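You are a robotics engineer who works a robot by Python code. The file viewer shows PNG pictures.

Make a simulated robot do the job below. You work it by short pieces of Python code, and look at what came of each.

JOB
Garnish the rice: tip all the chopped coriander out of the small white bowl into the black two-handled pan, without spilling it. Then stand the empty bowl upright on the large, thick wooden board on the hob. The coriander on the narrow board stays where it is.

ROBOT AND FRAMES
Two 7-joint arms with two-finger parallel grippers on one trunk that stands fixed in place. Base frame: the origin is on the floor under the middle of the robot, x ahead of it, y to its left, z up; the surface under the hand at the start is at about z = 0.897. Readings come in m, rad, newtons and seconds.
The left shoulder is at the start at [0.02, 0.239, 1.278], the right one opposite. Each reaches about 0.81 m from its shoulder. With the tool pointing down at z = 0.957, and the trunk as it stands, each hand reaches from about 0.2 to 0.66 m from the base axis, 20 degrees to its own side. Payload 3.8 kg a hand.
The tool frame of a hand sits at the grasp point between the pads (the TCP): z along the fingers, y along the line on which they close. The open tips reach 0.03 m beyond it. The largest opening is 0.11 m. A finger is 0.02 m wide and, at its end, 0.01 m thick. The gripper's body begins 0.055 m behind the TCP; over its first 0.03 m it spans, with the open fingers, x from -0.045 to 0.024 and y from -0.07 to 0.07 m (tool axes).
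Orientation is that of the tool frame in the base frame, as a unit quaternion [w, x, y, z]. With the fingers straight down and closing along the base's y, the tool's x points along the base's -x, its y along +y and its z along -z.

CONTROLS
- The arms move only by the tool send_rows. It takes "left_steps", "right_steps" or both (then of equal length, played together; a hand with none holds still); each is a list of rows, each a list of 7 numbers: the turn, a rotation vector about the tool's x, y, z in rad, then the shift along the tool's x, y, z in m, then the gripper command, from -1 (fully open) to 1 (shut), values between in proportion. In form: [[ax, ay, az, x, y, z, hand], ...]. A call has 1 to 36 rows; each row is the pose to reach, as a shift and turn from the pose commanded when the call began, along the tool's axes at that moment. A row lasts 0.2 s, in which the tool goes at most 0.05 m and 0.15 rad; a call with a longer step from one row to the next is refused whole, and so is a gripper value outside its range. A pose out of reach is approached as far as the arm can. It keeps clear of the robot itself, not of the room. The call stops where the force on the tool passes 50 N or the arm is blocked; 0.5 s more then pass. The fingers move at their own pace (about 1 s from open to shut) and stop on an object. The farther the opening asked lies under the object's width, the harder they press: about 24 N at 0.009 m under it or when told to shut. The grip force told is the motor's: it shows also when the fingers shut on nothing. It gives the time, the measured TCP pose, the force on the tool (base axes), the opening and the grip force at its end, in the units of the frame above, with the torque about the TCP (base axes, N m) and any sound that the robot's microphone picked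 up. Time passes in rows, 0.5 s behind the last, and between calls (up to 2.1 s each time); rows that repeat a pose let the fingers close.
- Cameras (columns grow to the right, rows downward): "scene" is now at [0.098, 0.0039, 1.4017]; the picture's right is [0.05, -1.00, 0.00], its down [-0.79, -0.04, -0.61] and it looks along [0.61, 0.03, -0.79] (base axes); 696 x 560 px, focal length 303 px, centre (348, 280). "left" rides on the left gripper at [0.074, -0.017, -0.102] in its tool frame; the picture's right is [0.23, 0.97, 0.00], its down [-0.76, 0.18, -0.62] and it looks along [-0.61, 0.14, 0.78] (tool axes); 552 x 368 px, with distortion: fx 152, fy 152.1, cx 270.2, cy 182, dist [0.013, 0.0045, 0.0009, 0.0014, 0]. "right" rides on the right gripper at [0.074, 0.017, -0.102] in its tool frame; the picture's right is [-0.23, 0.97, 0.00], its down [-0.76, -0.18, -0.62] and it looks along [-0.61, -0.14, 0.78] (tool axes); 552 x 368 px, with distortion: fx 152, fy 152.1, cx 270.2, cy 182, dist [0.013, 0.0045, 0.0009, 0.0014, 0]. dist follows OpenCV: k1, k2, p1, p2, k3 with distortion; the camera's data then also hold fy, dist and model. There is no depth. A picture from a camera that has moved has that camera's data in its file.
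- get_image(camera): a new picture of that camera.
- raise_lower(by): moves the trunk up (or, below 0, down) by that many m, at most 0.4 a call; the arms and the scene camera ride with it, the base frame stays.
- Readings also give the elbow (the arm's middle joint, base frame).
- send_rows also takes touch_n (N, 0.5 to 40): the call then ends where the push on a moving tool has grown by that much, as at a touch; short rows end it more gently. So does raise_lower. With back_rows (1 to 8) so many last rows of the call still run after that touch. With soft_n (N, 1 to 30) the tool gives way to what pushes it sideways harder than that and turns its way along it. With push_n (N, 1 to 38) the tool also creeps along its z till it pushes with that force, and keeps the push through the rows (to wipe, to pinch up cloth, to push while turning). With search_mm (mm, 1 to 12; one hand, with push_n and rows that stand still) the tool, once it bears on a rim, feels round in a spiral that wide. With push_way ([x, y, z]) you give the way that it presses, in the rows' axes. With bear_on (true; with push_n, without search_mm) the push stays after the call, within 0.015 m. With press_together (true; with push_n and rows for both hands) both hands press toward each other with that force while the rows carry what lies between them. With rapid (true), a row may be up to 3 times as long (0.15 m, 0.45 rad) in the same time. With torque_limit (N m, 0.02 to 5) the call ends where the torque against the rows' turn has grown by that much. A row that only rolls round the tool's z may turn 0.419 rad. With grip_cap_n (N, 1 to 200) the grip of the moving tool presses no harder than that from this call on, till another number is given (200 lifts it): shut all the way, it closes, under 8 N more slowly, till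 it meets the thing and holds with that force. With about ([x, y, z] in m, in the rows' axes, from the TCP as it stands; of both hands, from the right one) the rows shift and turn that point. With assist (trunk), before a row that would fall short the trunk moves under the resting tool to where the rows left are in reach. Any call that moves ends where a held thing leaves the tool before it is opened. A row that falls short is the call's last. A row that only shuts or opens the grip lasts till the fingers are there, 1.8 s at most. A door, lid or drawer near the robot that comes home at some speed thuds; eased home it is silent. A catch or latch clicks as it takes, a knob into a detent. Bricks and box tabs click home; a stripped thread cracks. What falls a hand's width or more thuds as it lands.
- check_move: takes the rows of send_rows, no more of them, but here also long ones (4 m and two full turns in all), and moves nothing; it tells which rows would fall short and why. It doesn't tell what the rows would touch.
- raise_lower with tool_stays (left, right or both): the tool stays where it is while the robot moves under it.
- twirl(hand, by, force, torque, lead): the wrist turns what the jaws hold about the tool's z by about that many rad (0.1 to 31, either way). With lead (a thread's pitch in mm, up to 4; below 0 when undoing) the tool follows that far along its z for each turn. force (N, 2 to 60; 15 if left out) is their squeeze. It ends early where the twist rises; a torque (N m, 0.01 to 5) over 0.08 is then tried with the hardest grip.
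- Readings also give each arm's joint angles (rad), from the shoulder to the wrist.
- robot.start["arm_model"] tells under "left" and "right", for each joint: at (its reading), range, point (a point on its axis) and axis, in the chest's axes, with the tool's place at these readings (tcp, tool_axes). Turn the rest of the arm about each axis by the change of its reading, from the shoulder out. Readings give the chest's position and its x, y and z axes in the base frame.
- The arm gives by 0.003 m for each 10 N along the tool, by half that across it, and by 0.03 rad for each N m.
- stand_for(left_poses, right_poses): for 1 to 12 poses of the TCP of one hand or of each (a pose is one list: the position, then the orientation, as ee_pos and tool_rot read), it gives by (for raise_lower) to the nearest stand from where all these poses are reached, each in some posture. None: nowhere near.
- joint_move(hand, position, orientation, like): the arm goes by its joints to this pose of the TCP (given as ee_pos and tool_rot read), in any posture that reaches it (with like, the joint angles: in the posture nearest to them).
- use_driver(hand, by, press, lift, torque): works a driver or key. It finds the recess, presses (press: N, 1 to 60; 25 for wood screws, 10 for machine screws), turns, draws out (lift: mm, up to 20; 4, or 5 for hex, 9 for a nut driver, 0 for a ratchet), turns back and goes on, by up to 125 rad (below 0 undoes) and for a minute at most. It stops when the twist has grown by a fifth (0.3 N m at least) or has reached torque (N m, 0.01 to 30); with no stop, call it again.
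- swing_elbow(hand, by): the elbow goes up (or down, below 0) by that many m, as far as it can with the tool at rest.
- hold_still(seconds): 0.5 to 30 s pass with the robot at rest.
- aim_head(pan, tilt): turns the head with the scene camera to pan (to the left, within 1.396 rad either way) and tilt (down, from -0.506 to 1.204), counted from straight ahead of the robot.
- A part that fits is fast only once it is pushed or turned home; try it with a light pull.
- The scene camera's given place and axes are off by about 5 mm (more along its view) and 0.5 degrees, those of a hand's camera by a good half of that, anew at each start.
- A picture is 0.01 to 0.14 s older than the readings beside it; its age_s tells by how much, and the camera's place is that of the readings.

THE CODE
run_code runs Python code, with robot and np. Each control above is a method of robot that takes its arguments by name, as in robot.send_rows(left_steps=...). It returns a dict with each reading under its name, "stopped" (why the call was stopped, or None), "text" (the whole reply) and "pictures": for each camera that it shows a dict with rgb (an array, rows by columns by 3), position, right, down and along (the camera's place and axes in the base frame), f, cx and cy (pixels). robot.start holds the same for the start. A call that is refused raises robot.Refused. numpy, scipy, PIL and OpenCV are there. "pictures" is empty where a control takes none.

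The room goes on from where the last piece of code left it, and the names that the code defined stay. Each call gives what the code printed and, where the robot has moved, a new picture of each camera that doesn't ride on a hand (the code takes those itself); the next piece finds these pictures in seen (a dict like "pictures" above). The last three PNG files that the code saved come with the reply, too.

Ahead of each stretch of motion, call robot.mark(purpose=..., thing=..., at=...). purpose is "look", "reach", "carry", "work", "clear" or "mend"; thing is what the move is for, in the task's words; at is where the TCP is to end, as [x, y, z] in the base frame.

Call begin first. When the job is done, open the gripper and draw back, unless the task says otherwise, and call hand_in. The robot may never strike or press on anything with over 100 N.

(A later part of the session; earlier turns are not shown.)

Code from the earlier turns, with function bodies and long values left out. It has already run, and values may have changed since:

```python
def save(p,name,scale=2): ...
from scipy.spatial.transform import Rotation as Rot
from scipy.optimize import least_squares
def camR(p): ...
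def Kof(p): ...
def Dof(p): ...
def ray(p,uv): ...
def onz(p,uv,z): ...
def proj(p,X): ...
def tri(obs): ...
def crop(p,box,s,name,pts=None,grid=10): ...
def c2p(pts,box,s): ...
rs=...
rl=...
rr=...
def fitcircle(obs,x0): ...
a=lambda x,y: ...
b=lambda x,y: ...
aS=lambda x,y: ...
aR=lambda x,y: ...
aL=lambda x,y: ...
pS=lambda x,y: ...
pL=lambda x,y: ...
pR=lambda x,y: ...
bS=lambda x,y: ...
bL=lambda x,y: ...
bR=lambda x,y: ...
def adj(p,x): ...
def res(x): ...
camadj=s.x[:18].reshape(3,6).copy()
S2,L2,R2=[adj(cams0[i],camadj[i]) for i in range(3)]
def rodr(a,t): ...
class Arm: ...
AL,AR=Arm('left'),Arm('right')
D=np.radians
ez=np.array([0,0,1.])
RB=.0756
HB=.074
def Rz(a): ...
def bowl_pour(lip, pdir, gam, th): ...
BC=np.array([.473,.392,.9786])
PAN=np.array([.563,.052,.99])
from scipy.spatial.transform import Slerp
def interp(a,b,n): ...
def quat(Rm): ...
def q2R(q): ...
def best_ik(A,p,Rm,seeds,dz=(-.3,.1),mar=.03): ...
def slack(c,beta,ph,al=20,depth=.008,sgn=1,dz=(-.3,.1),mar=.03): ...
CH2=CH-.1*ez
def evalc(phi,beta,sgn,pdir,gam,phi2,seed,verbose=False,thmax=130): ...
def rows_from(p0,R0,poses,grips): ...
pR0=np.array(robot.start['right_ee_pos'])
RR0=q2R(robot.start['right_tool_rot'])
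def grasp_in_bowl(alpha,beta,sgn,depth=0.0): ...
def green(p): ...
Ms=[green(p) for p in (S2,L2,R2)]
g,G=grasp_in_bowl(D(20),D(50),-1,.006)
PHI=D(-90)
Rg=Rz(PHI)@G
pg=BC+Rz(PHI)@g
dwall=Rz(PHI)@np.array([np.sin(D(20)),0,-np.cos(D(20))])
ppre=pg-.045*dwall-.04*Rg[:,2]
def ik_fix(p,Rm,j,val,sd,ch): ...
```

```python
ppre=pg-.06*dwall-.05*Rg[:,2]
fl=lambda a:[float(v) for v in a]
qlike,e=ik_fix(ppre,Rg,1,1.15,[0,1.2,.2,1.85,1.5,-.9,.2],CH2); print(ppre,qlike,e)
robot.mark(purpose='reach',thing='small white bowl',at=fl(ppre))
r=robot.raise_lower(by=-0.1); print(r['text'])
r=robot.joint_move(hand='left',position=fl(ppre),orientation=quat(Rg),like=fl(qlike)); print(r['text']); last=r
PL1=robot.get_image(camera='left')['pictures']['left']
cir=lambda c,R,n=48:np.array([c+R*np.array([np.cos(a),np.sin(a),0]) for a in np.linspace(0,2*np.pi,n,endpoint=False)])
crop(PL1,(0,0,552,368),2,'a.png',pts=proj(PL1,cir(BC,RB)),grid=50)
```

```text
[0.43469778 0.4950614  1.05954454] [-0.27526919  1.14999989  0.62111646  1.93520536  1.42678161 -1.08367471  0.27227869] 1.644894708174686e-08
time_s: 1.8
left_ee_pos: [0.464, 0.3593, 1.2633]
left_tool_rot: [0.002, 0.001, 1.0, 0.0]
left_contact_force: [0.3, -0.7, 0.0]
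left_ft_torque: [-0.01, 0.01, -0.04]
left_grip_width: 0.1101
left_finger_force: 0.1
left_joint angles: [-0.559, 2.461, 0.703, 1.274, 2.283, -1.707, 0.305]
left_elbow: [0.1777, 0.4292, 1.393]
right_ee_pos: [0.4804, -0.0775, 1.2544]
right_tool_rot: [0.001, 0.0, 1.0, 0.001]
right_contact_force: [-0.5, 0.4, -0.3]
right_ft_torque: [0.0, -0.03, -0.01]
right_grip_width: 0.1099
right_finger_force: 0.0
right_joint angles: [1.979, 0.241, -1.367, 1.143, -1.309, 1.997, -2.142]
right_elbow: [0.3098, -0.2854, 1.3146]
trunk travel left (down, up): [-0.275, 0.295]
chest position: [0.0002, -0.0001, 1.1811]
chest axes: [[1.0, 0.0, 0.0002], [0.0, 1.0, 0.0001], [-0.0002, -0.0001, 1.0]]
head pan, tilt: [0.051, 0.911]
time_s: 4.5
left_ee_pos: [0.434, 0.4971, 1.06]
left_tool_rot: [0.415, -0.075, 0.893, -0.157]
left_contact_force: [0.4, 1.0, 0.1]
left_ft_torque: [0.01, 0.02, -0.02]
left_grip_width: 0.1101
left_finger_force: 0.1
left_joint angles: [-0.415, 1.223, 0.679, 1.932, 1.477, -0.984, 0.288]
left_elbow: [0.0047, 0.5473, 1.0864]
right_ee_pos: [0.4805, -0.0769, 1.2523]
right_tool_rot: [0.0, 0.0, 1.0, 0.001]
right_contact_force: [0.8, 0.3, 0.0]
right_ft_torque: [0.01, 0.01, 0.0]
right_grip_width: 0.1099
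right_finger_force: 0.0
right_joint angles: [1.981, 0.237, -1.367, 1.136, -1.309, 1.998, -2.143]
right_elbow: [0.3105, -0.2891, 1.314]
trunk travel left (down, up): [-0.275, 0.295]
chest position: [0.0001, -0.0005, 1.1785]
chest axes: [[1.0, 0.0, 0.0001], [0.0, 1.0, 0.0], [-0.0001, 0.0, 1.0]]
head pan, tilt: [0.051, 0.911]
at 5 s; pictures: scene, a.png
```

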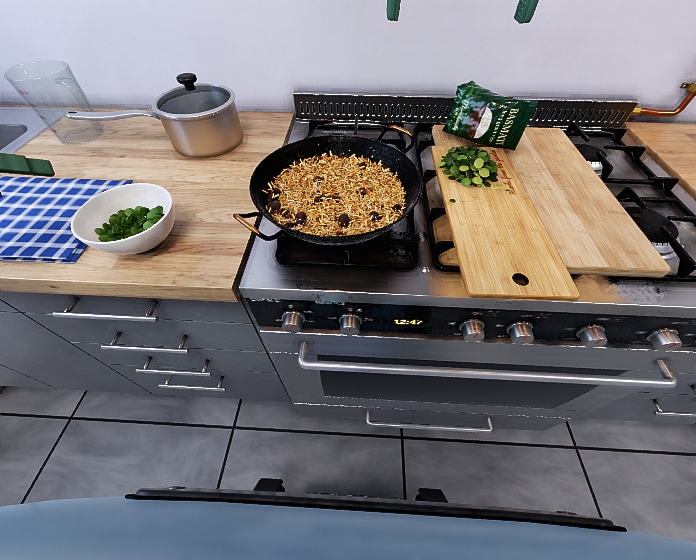

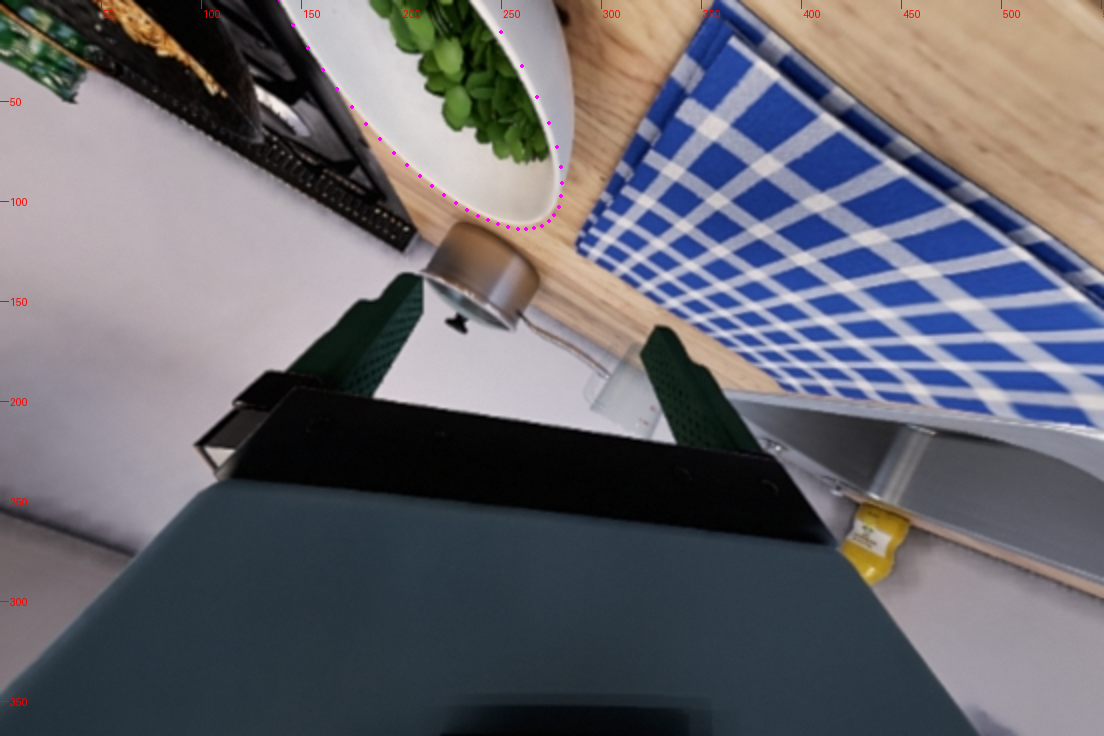

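```python
rl1=c2p([(283,0),(308,42),(340,90),(375,132),(410,168),(450,200),(490,220),(525,227),(548,217),(559,190),(557,150),(546,110),(527,68),(505,32),(484,0)],(0,0),2)
L1=dict(PL1)
print(fitcircle([(S2,rs),(L2,rl),(R2,rr),(L1,rl1)],np.r_[BC,RB]))
print(fitcircle([(L2,rl),(L1,rl1)],np.r_[BC,RB]))
crop(PL1,(130,0,310,130),6,'a.png',pts=list(proj(PL1,cir(BC,RB,96))))
def cur(h,r=None):
    r=r or last; return np.array(r[h+'_ee_pos']),q2R(r[h+'_tool_rot'])
T=lambda B:(B[0]+B[1]@g,B[1]@G)
PD=D(-120); vP=np.array([np.cos(PD),np.sin(PD),0])
def pourB(th,pd=PD):
    v=np.array([np.cos(pd),np.sin(pd),0])
    return bowl_pour(np.r_[PAN[:2],0]-.04*v+ez*np.interp(th,[0,25,70,140],[1.095,1.075,1.025,1.025]),pd,0,D(th))
for c in ([.465,-.355],[.475,-.365],[.485,-.37]):
    PLc=np.r_[c,.953+HB]
    poses=[(pg,Rg),T((BC+.08*ez,Rz(PHI)))]+[T(pourB(th)) for th in (15,45,90,130,90,45)]+[T((np.array([.49,-.15,1.09]),Rz(D(-122)))),T((PLc+.03*ez,Rz(D(-122)))),T((PLc,Rz(D(-122))))]
    p0,R0=cur('left'); pr0,Rr0=cur('right')
    park=(np.array([.40,-.50,1.27]),Rz(D(25))@Rr0)
    r=robot.check_move(left_steps=rows_from(p0,R0,poses,0),right_steps=rows_from(pr0,Rr0,[park]*len(poses),-1)); print(c,r['text'])
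```

```text
(array([0.47304372, 0.39249768, 0.97818832, 0.07555405]), np.float64(0.001059401405255751))
(array([0.47320706, 0.39202821, 0.97784746, 0.07585391]), np.float64(0.0012464204319818427))
[0.465, -0.355] left hand would fall short: row 10 (row 10: the arm would meet the robot's body; short by 0.007 m and 0.0 rad; another posture of the arm reaches the last pose; with assist the robot looks for a place from which the rows are in reach)
right hand would fall short: row 1, 2, 3, 4, 5, 6, 7, 8, 9, 10, 11 (row 1: joint 6, 7 at its end (1 is at the shoulder); short by 0.105 m and 0.122 rad; another posture of the arm reaches the last pose; with assist the robot looks for a place from which the rows are in reach)
[0.475, -0.365] left hand would fall short: row 10 (row 10: the arm would meet the robot's body; short by 0.019 m and 0.0 rad; another posture of the arm reaches the last pose; with assist the robot looks for a place from which the rows are in reach)
right hand would fall short: row 1, 2, 3, 4, 5, 6, 7, 8, 9, 10, 11 (row 1: joint 6, 7 at its end (1 is at the shoulder); short by 0.105 m and 0.122 rad; another posture of the arm reaches the last pose; with assist the robot looks for a place from which the rows are in reach)
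[0.485, -0.37] left hand would fall short: row 10, 11 (row 10: the arm would meet the robot's body; short by 0.031 m and 0.0 rad; no clear posture reaches the last pose from here; it does with the tool turned by [-0.14, -0.209, 0.087] rad about the base axes; with assist the robot looks for a place from which the rows are in reach)
right hand would fall short: row 1, 2, 3, 4, 5, 6, 7, 8, 9, 10, 11 (row 1: joint 6, 7 at its end (1 is at the shoulder); short by 0.105 m and 0.122 rad; another posture of the arm reaches the last pose; with assist the robot looks for a place from which the rows are in reach)
at 5 s; pictures: scene, a.png
```

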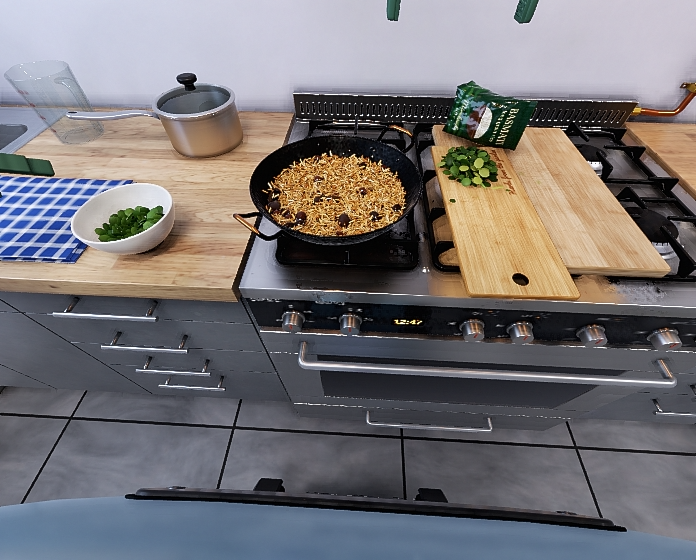

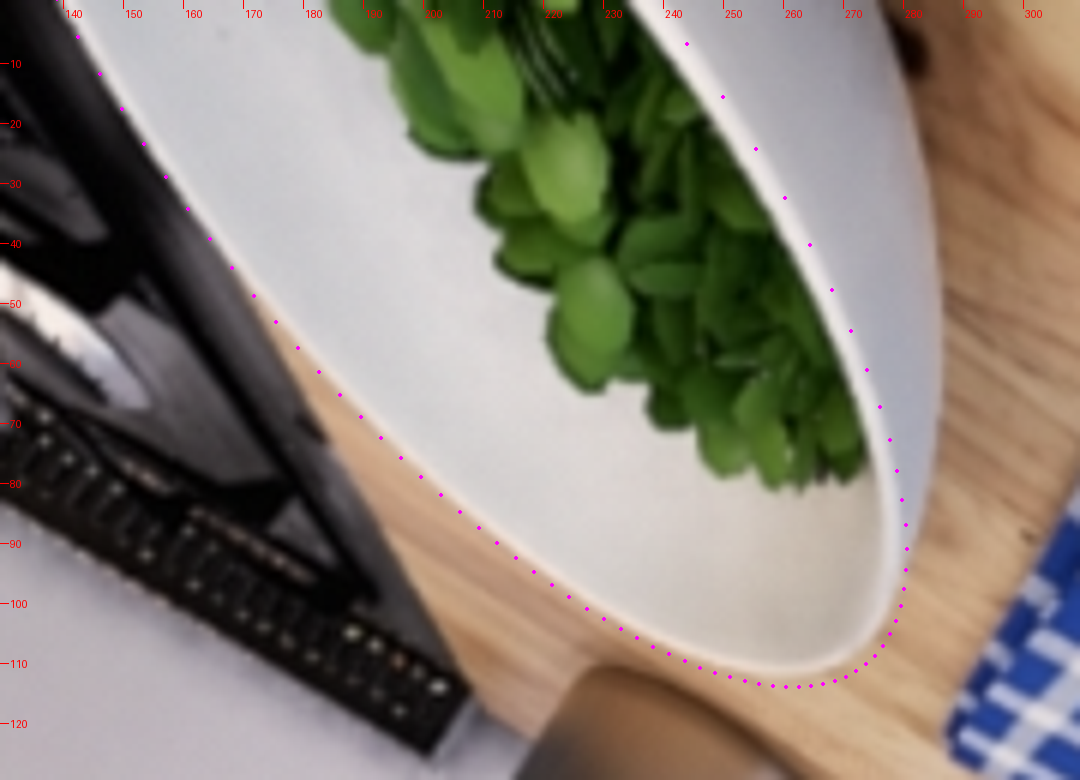

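```python
BC=np.array([.473,.392,.978])
for pos in ([.44,-.44,1.27],[.42,-.48,1.25],[.36,-.44,1.25]):
  for yaw,tilt in ((0,15),(0,30),(-15,15),(-15,30),(-30,15),(-45,10)):
    Rp=Rz(D(yaw))@rodr(np.array([0,1.,0]),-D(tilt))@Rr0
    r=robot.check_move(right_steps=rows_from(pr0,Rr0,interp((pr0,Rr0),(np.array(pos),Rp),4),-1)); 
    cam={'position':np.array(pos)+Rp@np.array([.074,.017,-.102]),'right':Rp@np.array([-.23,.97,0]),'down':Rp@np.array([-.76,-.18,-.62]),'along':Rp@np.array([-.61,-.14,.78]),'f':152,'cx':270,'cy':182}
    print(pos,yaw,tilt,np.round(proj(cam,np.array([[.563,.052,.96],[.55,.05,1.08],[.47,-.36,.96]])).ravel()),r['text'][:110])
```

```text
[0.44, -0.44, 1.27] 0 15 [487.  62. 556.  76. 301.  66.] every row is in reach
[0.44, -0.44, 1.27] 0 30 [517.   5. 583.  31. 298.  10.] every row is in reach
[0.44, -0.44, 1.27] -15 15 [575. -43. 733. -72. 303.  53.] every row is in reach
[0.44, -0.44, 1.27] -15 30 [ 691. -173.  912. -203.  301.  -10.] every row is in reach
[0.44, -0.44, 1.27] -30 15 [ 751. -293. 1423. -717.  302.   38.] every row is in reach
[0.44, -0.44, 1.27] -45 10 [   934.   -728. -14208.  16798.    298.     43.] every row is in reach
[0.42, -0.48, 1.25] 0 15 [508.  71. 584.  87. 322.  75.] every row is in reach
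[0.42, -0.48, 1.25] 0 30 [536.  17. 605.  46. 324.  24.] every row is in reach
[0.42, -0.48, 1.25] -15 15 [621. -45. 817. -77. 327.  54.] every row is in reach
[0.42, -0.48, 1.25] -15 30 [ 750. -172. 1012. -202.  332.   -6.] every row is in reach
[0.42, -0.48, 1.25] -30 15 [  895.  -369.  2274. -1205.   329.    31.] every row is in reach
[0.42, -0.48, 1.25] -45 10 [ 1439. -1265. -1483.  1998.   324.    26.] every row is in reach
[0.36, -0.44, 1.25] 0 15 [466. 102. 518. 124. 304. 107.] every row is in reach
[0.36, -0.44, 1.25] 0 30 [479.  58. 523.  89. 301.  67.] every row is in reach
[0.36, -0.44, 1.25] -15 15 [546.  25. 655.  30. 315.  94.] every row is in reach
[0.36, -0.44, 1.25] -15 30 [603. -49. 716. -28. 314.  50.] every row is in reach
[0.36, -0.44, 1.25] -30 15 [ 695. -147. 1050. -276.  324.   77.] every row is in reach
[0.36, -0.44, 1.25] -45 10 [  902.  -481.  3961. -2983.   329.    71.] every row is in reach
at 5 s; pictures: scene
```

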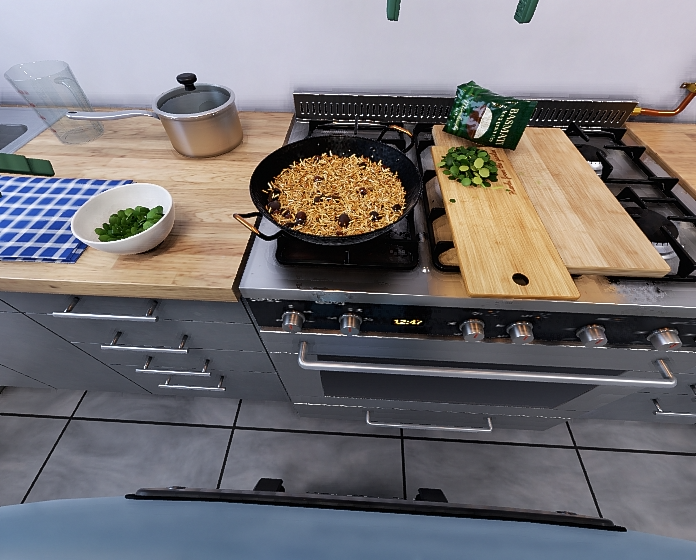

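```python
pg=BC+Rz(PHI)@g
ease=lambda n:(lambda s:s*s*(3-2*s))(np.linspace(0,1,n+1)[1:])
def path(a,b,ss):
    sl=Slerp([0,1],Rot.from_matrix([a[1],b[1]])); return [(a[0]+(b[0]-a[0])*s,sl(min(1,max(0,s))).as_matrix()) for s in ss]
cmdL=(ppre,Rg); cmdR=(pR0-.1*ez,RR0)
park=(np.array([.38,-.45,1.26]),rodr(np.array([0,1.,0]),-D(20))@RR0)
n=13
Lp=path(cmdL,(pg,Rg),ease(n)); Rp_=path(cmdR,park,ease(n))
gl=list(np.interp(np.arange(n),[0,3],[-.4,.45]))
ls=rows_from(*cmdL,Lp,gl); rs_=rows_from(*cmdR,Rp_,-1)
ck=robot.check_move(left_steps=ls,right_steps=rs_)['text']; print(ck)
if ck.startswith('every'):
    robot.mark(purpose='reach',thing='small white bowl',at=fl(pg))
    last=robot.send_rows(left_steps=ls,right_steps=rs_); print(last['text']); cmdL=(pg,Rg); cmdR=park
    print(pg,quat(Rg))
    PL2=robot.get_image(camera='left')['pictures']['left']; PS2=robot.get_image(camera='scene')['pictures']['scene']
    crop(PL2,(0,0,552,368),2,'a.png',pts=proj(PL2,cir(BC,RB)),grid=50)
    crop(PS2,(0,130,200,290),5,'b.png')
```

```text
every row is in reach
time_s: 7.5
left_ee_pos: [0.4723, 0.4647, 0.973]
left_tool_rot: [0.417, -0.074, 0.892, -0.158]
left_contact_force: [0.3, -0.6, -1.3]
left_ft_torque: [0.0, 0.01, 0.03]
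left_grip_width: 0.0308
left_finger_force: 0.1
left_joint angles: [-0.251, 1.37, 0.133, 1.866, 1.37, -0.586, 0.417]
left_elbow: [0.0333, 0.5563, 1.1141]
right_ee_pos: [0.381, -0.4515, 1.2611]
right_tool_rot: [0.174, 0.0, 0.985, 0.0]
right_contact_force: [-0.1, -0.6, 0.8]
right_ft_torque: [0.03, -0.01, 0.0]
right_grip_width: 0.1099
right_finger_force: 0.1
right_joint angles: [2.271, 1.316, -1.539, 1.731, -1.419, 1.922, -2.7]
right_elbow: [0.1019, -0.5426, 1.2485]
left joints allow a turn about the tool's z of: [3.491, -5.061]
right joints allow a turn about the tool's z of: [5.585, -0.175]
trunk travel left (down, up): [-0.275, 0.295]
chest position: [-0.0002, 0.0001, 1.1774]
chest axes: [[1.0, 0.0, 0.0001], [0.0, 1.0, 0.0001], [-0.0001, -0.0001, 1.0]]
head pan, tilt: [0.051, 0.911]
[0.473      0.46354788 0.97236184] [0.41619774072678345, -0.07338689100003828, 0.89253893528903, -0.15737869562426265]
at 7 s; pictures: scene, a.png, b.png
```

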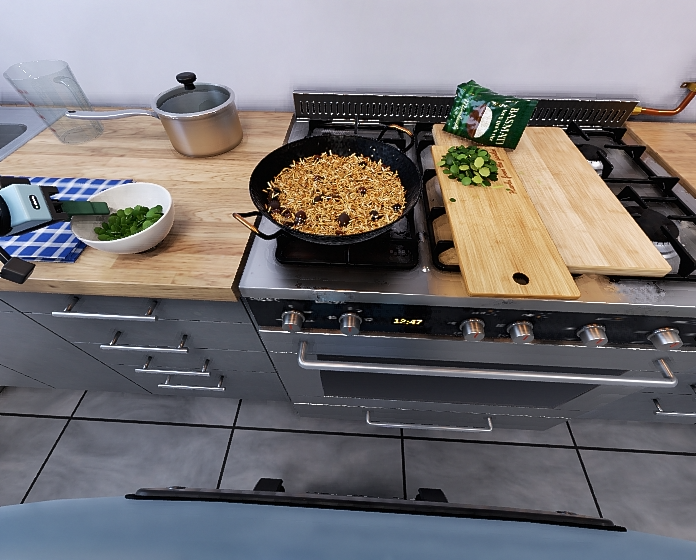

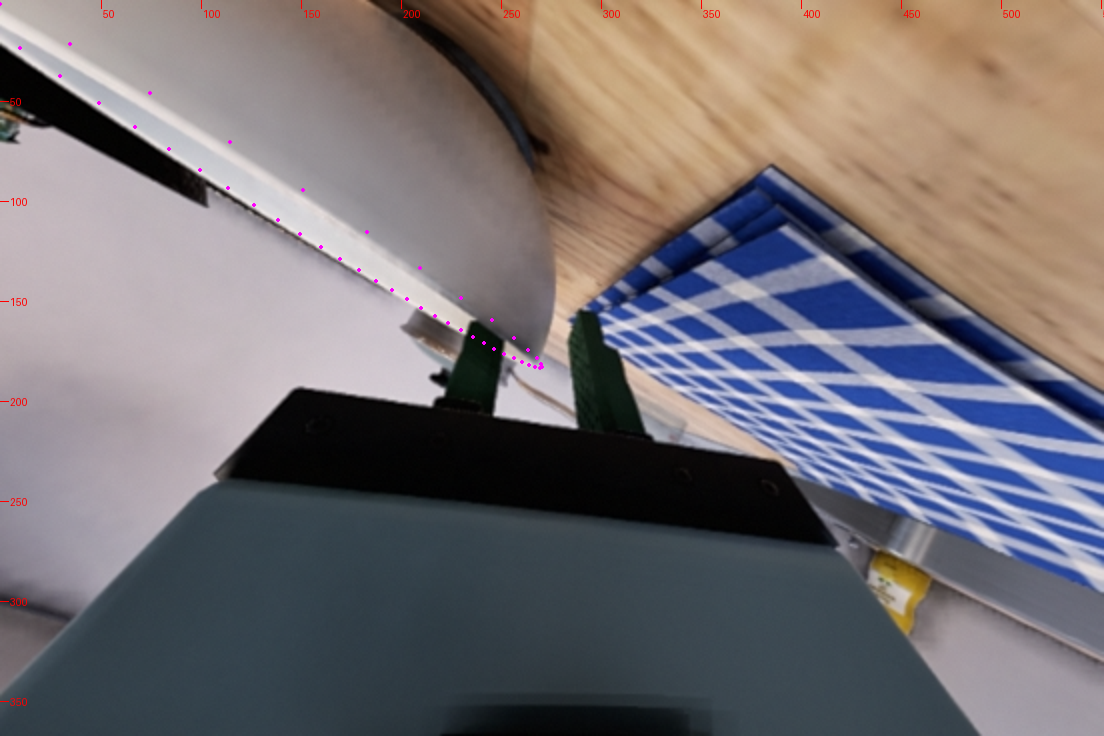

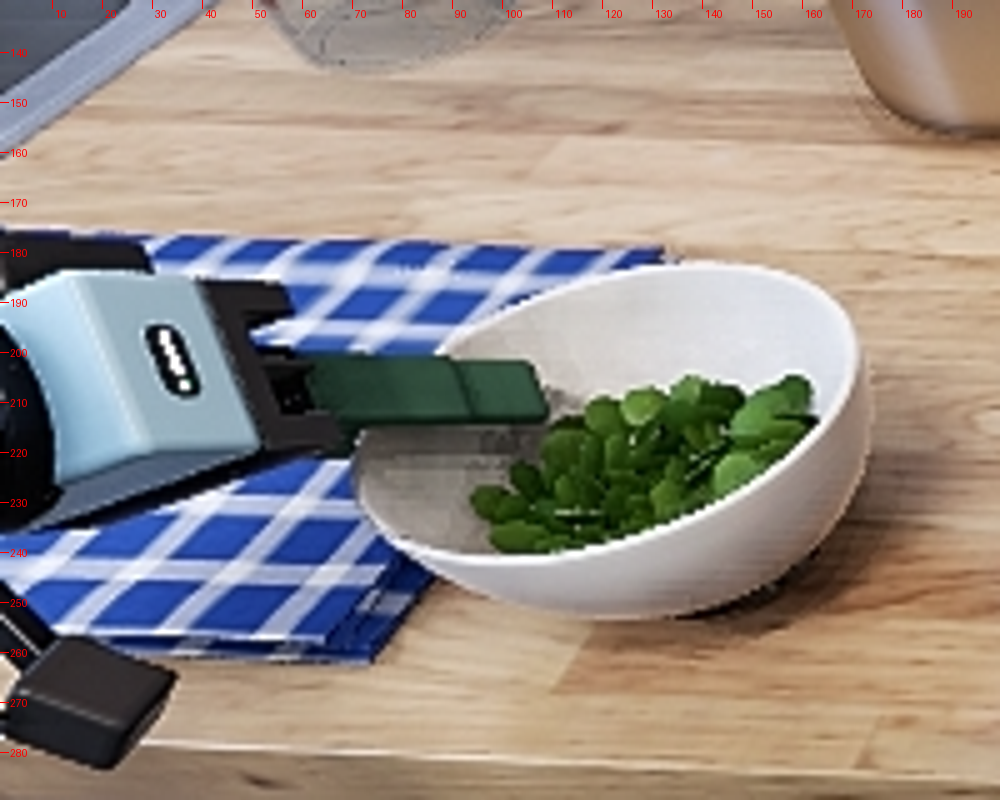

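```python
foot=c2p([(378,0),(420,22),(470,62),(505,105),(528,140)],(0,0),2)
for z in (.9,.905,.91): print(z,[round(float(np.hypot(*(onz(PL2,uv,z)[:2]-BC[:2]))),4) for uv in foot])
robot.mark(purpose='reach',thing='small white bowl',at=fl(pg))
last=robot.send_rows(left_steps=[[0,0,0,0,0,0,1]]); print(last['text'])
PL3=robot.get_image(camera='left')['pictures']['left']; PS3=robot.get_image(camera='scene')['pictures']['scene']
crop(PL3,(0,0,552,368),2,'a.png',pts=proj(PL3,cir(BC,RB)),grid=50)
crop(PS3,(0,130,200,290),5,'b.png')
```

```text
0.9 [0.0395, 0.0276, 0.0182, 0.0171, 0.0242]
0.905 [0.0378, 0.0296, 0.0245, 0.0237, 0.0279]
0.91 [0.038, 0.0332, 0.0311, 0.0306, 0.0329]
time_s: 8.0
left_ee_pos: [0.4715, 0.4635, 0.972]
left_tool_rot: [0.417, -0.074, 0.892, -0.157]
left_contact_force: [0.0, -0.5, 0.6]
left_mean force: [-0.01, -0.14, 0.22]
left_ft_torque: [0.09, -0.01, 0.0]
left_grip_width: 0.0151
left_finger_force: 24.2
left_joint angles: [-0.25, 1.368, 0.127, 1.868, 1.363, -0.586, 0.421]
left_elbow: [0.0359, 0.5554, 1.1092]
right_ee_pos: [0.3812, -0.4514, 1.2598]
right_tool_rot: [0.174, 0.0, 0.985, 0.0]
right_contact_force: [-0.9, -0.9, -0.5]
right_mean force: [0.02, -0.1, -0.04]
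right_ft_torque: [0.0, 0.02, -0.01]
right_grip_width: 0.1099
right_finger_force: 0.0
right_joint angles: [2.271, 1.314, -1.541, 1.731, -1.419, 1.922, -2.698]
right_elbow: [0.1031, -0.5437, 1.248]
left joints allow a turn about the tool's z of: [3.491, -5.061]
trunk travel left (down, up): [-0.275, 0.295]
chest position: [-0.0, 0.0002, 1.1774]
chest axes: [[1.0, 0.0, -0.0001], [0.0, 1.0, 0.0], [0.0001, 0.0, 1.0]]
head pan, tilt: [0.051, 0.911]
at 8 s; pictures: scene, a.png, b.png
```

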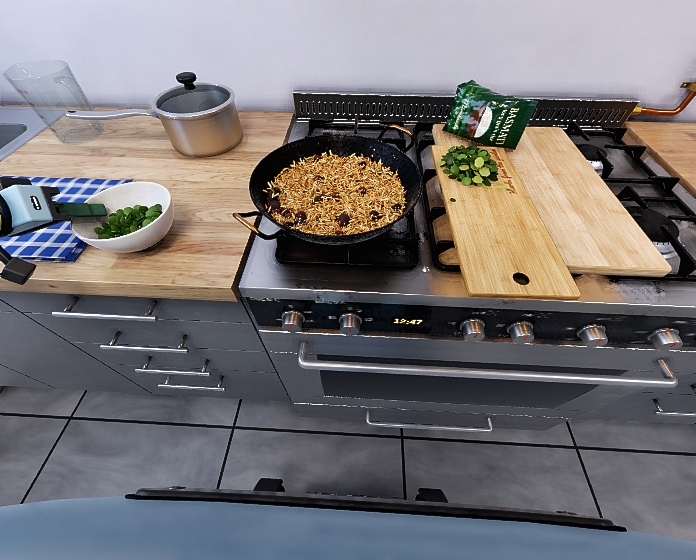

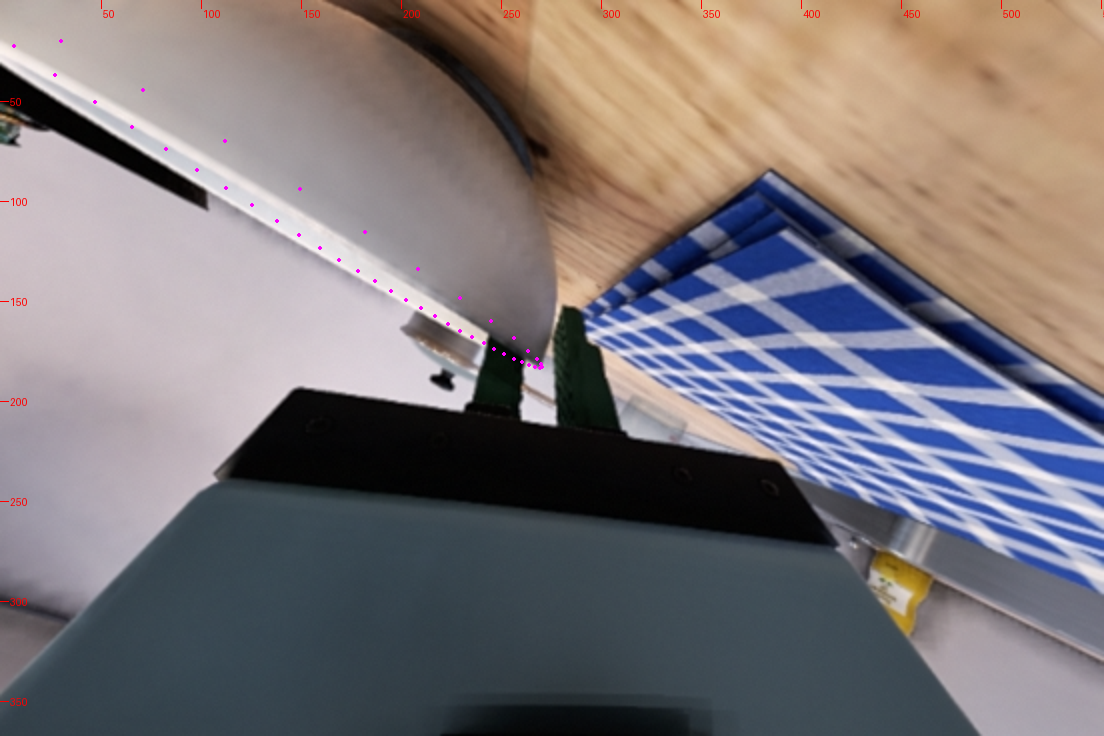

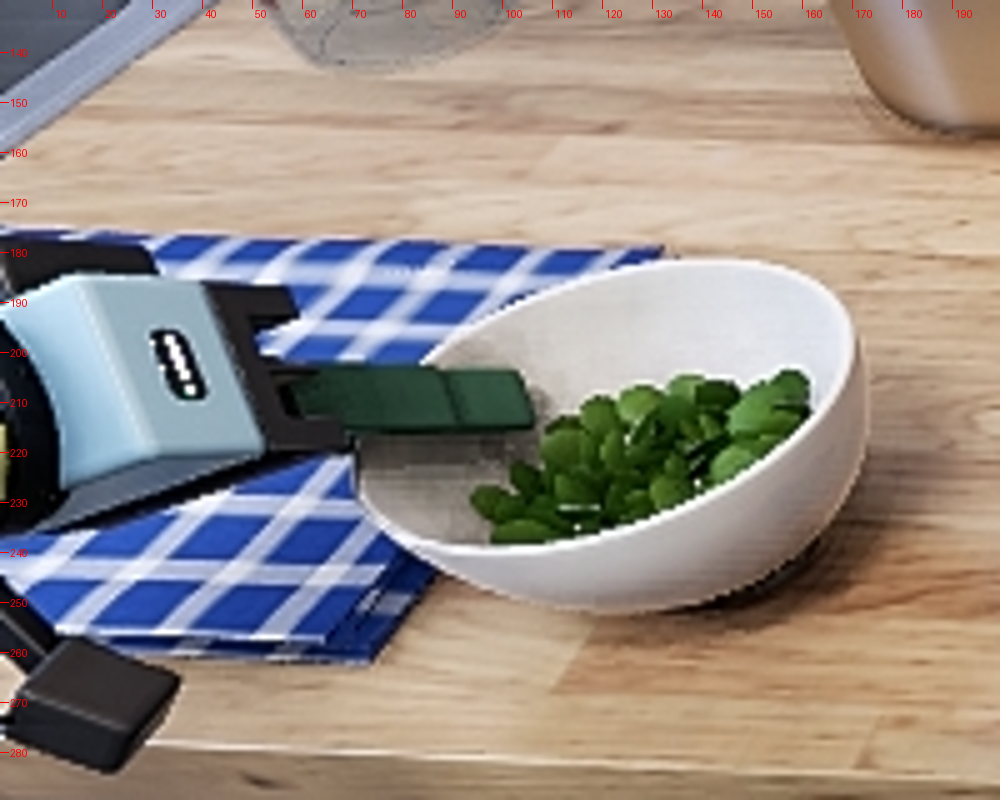

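```python
Bl=(BC+np.array([.01,-.015,.075]),Rz(PHI-D(2)))
tgt=T(Bl); ss=ease(7)
Lp=path(cmdL,tgt,ss)
Lp=[(np.r_[cmdL[0][:2]+(tgt[0]-cmdL[0])[:2]*s**2,p[2]],Rm) for (p,Rm),s in zip(Lp,ss)]
robot.mark(purpose='carry',thing='small white bowl with the chopped coriander',at=fl(tgt[0]))
last=robot.send_rows(left_steps=rows_from(*cmdL,Lp,1)); print(last['text']); cmdL=tgt
PL4=robot.get_image(camera='left')['pictures']['left']; PS4=robot.get_image(camera='scene')['pictures']['scene']
def rim(B,n=48): return cir(np.zeros(3),RB,n)@B[1].T+B[0]
def Bnow():
    p,Rm=cur('left'); Rb=Rm@G.T; return p-Rb@g,Rb
crop(PL4,(0,0,552,368),2,'a.png',pts=proj(PL4,rim(Bnow())),grid=50)
crop(PS4,(0,100,200,260),5,'b.png',pts=proj(adj(PS4,camadj[0]),rim(Bnow())))
```

```text
time_s: 9.8
left_ee_pos: [0.4855, 0.4488, 1.0472]
left_tool_rot: [0.414, -0.058, 0.893, -0.164]
left_contact_force: [0.5, -0.4, -3.0]
left_ft_torque: [0.24, 0.02, 0.02]
left_grip_width: 0.0146
left_finger_force: 24.4
left_joint angles: [-0.213, 1.576, 0.164, 1.892, 1.543, -0.602, 0.463]
left_elbow: [0.0528, 0.5582, 1.1775]
right_ee_pos: [0.3814, -0.4511, 1.2599]
right_tool_rot: [0.174, 0.0, 0.985, 0.0]
right_contact_force: [0.7, -0.6, 0.3]
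right_ft_torque: [0.01, -0.02, -0.02]
right_grip_width: 0.1099
right_finger_force: 0.1
right_joint angles: [2.323, 1.314, -1.602, 1.73, -1.408, 1.908, -2.7]
right_elbow: [0.0997, -0.5433, 1.253]
left joints allow a turn about the tool's z of: [3.491, -3.491]
trunk travel left (down, up): [-0.275, 0.295]
chest position: [0.0001, 0.0009, 1.1768]
chest axes: [[1.0, 0.0, -0.0001], [0.0, 1.0, -0.0002], [0.0001, 0.0002, 1.0]]
head pan, tilt: [0.051, 0.911]
at 10 s; pictures: scene, a.png, b.png
```

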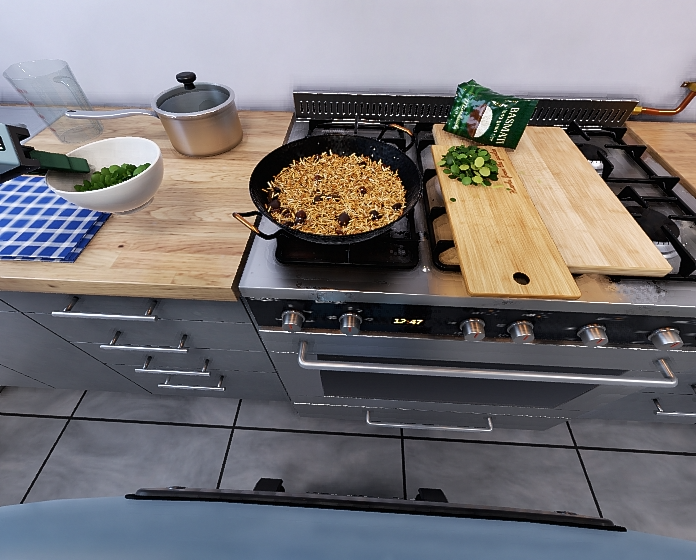

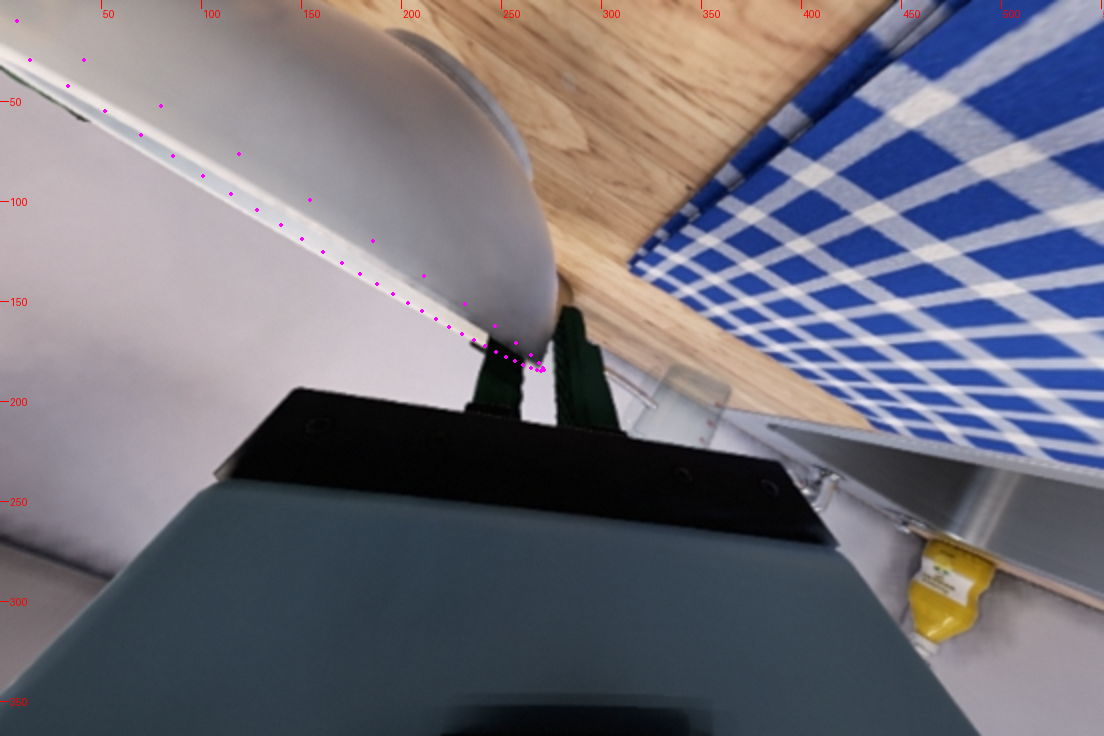

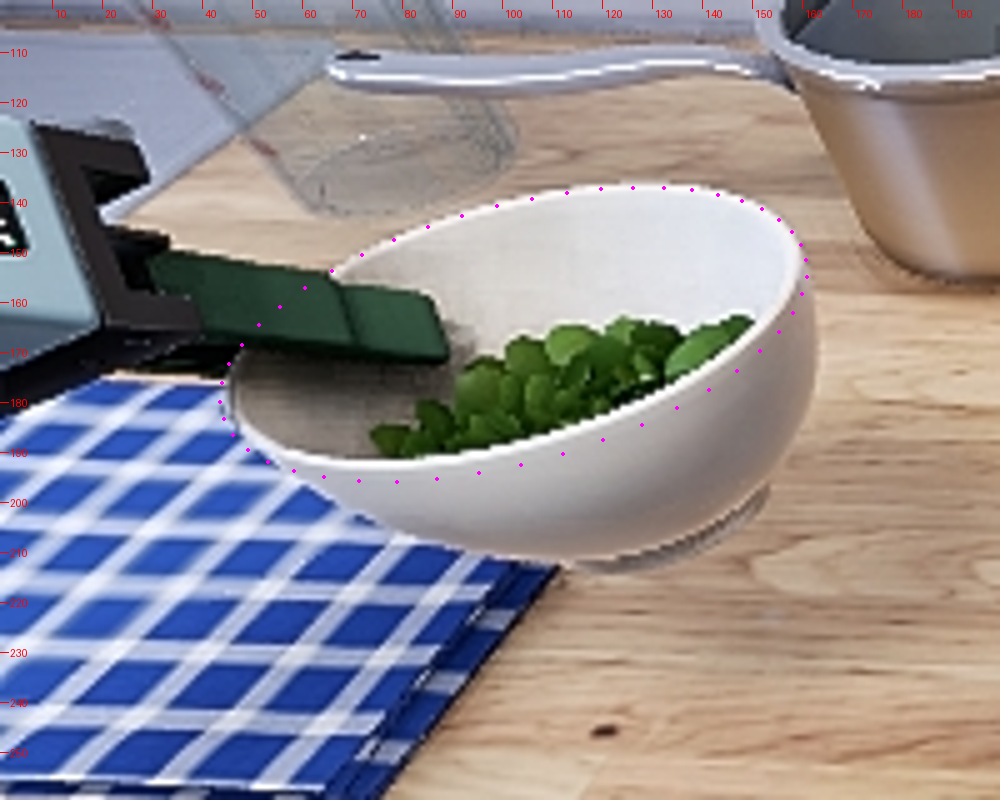

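```python
from scipy.interpolate import PchipInterpolator
def Bof(lip,pd,th): return bowl_pour(np.array(lip),D(pd),0,D(th))
def lipof(B): return B[0]+B[1]@np.array([RB,0,0])
lip0=lipof(Bl); print(lip0)
lipP=np.r_[PAN[:2],0]-.04*vP
# keyframes: row index, lip xyz, pour azimuth, tilt
key=np.array([[0,*lip0,-92,0],[2,lip0[0]+.006,lip0[1]-.022,1.070,-93.5,0],[5,.52,.205,1.09,-103,2],[8,.565,.118,1.08,-114,13],[11,*lipP[:2],1.055,-120,35],[15,*lipP[:2],1.028,-120,62],[20,*lipP[:2],1.02,-120,86],[26,*lipP[:2],1.02,-120,114],[30,*lipP[:2],1.02,-120,131],[31,*lipP[:2],1.02,-120,132]])
f=PchipInterpolator(key[:,0],key[:,1:])
Bs=[Bof(k[:3],k[3],k[4]) for k in f(np.arange(1,32))]
Lp=[T(b) for b in Bs]
def steps(P,c): 
    P=[c]+P; return np.array([(np.linalg.norm(b[0]-a[0]),np.linalg.norm(Rot.from_matrix(a[1].T@b[1]).as_rotvec())) for a,b in zip(P,P[1:])])
print(np.round(steps(Lp,cmdL).T,3))
prof=[(0,.0756),(.015,.0733),(.03,.066),(.04,.06),(.05,.052),(.062,.04),(.074,.037)]
def bowlpts(B): return np.vstack([cir(-d*ez,r_,24) for d,r_ in prof])@B[1].T+B[0]
print('lowest',np.round([bowlpts(b)[:,2].min() for b in Bs],3))
ls=rows_from(*cmdL,Lp,1)
print(robot.check_move(left_steps=ls)['text'])
PLc=np.r_[.47,-.36,.953+HB]
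rest=[T(pourB(th)) for th in (90,45)]+[T((np.array([.49,-.15,1.09]),Rz(D(-122)))),T((PLc+np.array([0,.01,.025]),Rz(D(-122)))),T((PLc,Rz(D(-122))))]
print(robot.check_move(left_steps=rows_from(*cmdL,Lp+rest,1))['text'])
```

```text
[0.4803616  0.30144605 1.053     ]
[[0.013 0.017 0.026 0.036 0.038 0.042 0.045 0.035 0.026 0.024 0.017 0.013 0.014 0.014 0.014 0.013 0.012 0.011 0.011 0.012 0.012 0.012 0.012 0.012
  0.012 0.012 0.013 0.013 0.011 0.007 0.003]
 [0.008 0.018 0.039 0.063 0.067 0.077 0.098 0.101 0.12  0.144 0.136 0.124 0.124 0.117 0.106 0.093 0.085 0.081 0.079 0.081 0.083 0.083 0.083 0.082
  0.08  0.078 0.085 0.089 0.076 0.046 0.017]]
lowest [0.988 0.996 1.005 1.013 1.017 1.018 1.017 1.017 1.016 1.016 1.017 1.018 1.02  1.023 1.022 1.022 1.021 1.02  1.02  1.02  1.02  1.02  1.02  1.02
 1.02  1.02  1.02  1.02  1.02  1.02  1.02 ]
every row is in reach
left hand would fall short: row 35 (row 35: the arm would meet the robot's body; short by 0.005 m and 0.0 rad; another posture of the arm reaches the last pose; with assist the robot looks for a place from which the rows are in reach)
at 12 s; pictures: scene
```

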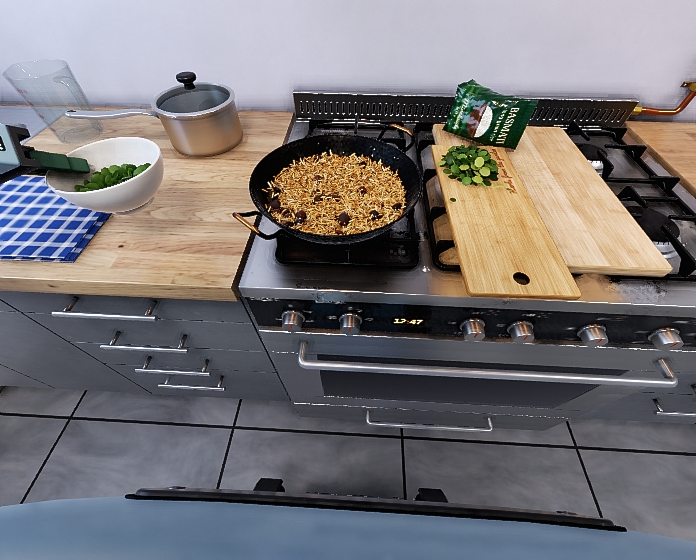

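```python
key=np.array([[-1,*lip0,-92,0],[0,*lip0,-92,0],[2,lip0[0]+.006,lip0[1]-.022,1.070,-93.5,0],[5,.518,.21,1.09,-103,1],[8,.56,.128,1.085,-113,9],[11,lipP[0]-.002,lipP[1]+.003,1.067,-119,24],[13,*lipP[:2],1.061,-120,30],[14,*lipP[:2],1.061,-120,30]])
f=PchipInterpolator(key[:,0],key[:,1:])
Bs=[Bof(k[:3],k[3],k[4]) for k in f(np.arange(1,14))]; Lp=[T(b) for b in Bs]
print(np.round(steps(Lp,cmdL).T,3)); print('lowest',np.round([bowlpts(b)[:,2].min() for b in Bs],3))
ls=rows_from(*cmdL,Lp,1); ck=robot.check_move(left_steps=ls)['text']; print(ck)
if ck.startswith('every'):
    robot.mark(purpose='carry',thing='small white bowl with the chopped coriander',at=fl(Lp[-1][0]))
    last=robot.send_rows(left_steps=ls); print(last['text']); cmdL=Lp[-1]; print(cmdL[0],quat(cmdL[1]))
    PL5=robot.get_image(camera='left')['pictures']['left']; PS5=robot.get_image(camera='scene')['pictures']['scene']; PR5=robot.get_image(camera='right')['pictures']['right']
    crop(PL5,(0,0,552,368),2,'a.png',pts=proj(PL5,rim(Bnow())),grid=50)
    crop(PS5,(150,50,450,280),4,'b.png',pts=proj(adj(PS5,camadj[0]),rim(Bnow())))
    crop(PR5,(0,0,552,368),2,'c.png',grid=50)
```

```text
[[0.01  0.019 0.025 0.034 0.036 0.038 0.041 0.034 0.027 0.023 0.014 0.008 0.004]
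 [0.008 0.018 0.039 0.063 0.064 0.067 0.08  0.08  0.092 0.105 0.086 0.07  0.037]]
lowest [0.986 0.996 1.005 1.013 1.017 1.017 1.018 1.018 1.017 1.016 1.015 1.016 1.016]
every row is in reach
time_s: 17.3
left_ee_pos: [0.6483, 0.2001, 1.1287]
left_tool_rot: [0.428, 0.269, 0.862, -0.034]
left_contact_force: [0.9, 0.7, -3.1]
left_ft_torque: [0.17, -0.1, -0.01]
left_grip_width: 0.0145
left_finger_force: 24.5
left_joint angles: [-0.946, 2.564, 0.778, 1.487, 1.71, -0.415, 0.325]
left_elbow: [0.2614, 0.3971, 1.3253]
right_ee_pos: [0.3815, -0.4512, 1.2598]
right_tool_rot: [0.174, 0.0, 0.985, 0.0]
right_contact_force: [-0.4, -0.5, -0.4]
right_ft_torque: [0.0, -0.01, 0.0]
right_grip_width: 0.1099
right_finger_force: 0.0
right_joint angles: [2.32, 1.318, -1.604, 1.735, -1.41, 1.904, -2.7]
right_elbow: [0.102, -0.5462, 1.2525]
left joints allow a turn about the tool's z of: [3.316, -2.618]
trunk travel left (down, up): [-0.275, 0.295]
chest position: [0.0002, 0.0001, 1.1792]
chest axes: [[1.0, -0.0001, -0.0002], [0.0001, 1.0, -0.0001], [0.0002, 0.0001, 1.0]]
head pan, tilt: [0.051, 0.911]
[0.64812644 0.19944332 1.12969115] [0.4271085991718848, 0.2692556411481339, 0.8625615980842479, -0.032667012928727576]
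at 17 s; pictures: scene, a.png, b.png, c.png
```

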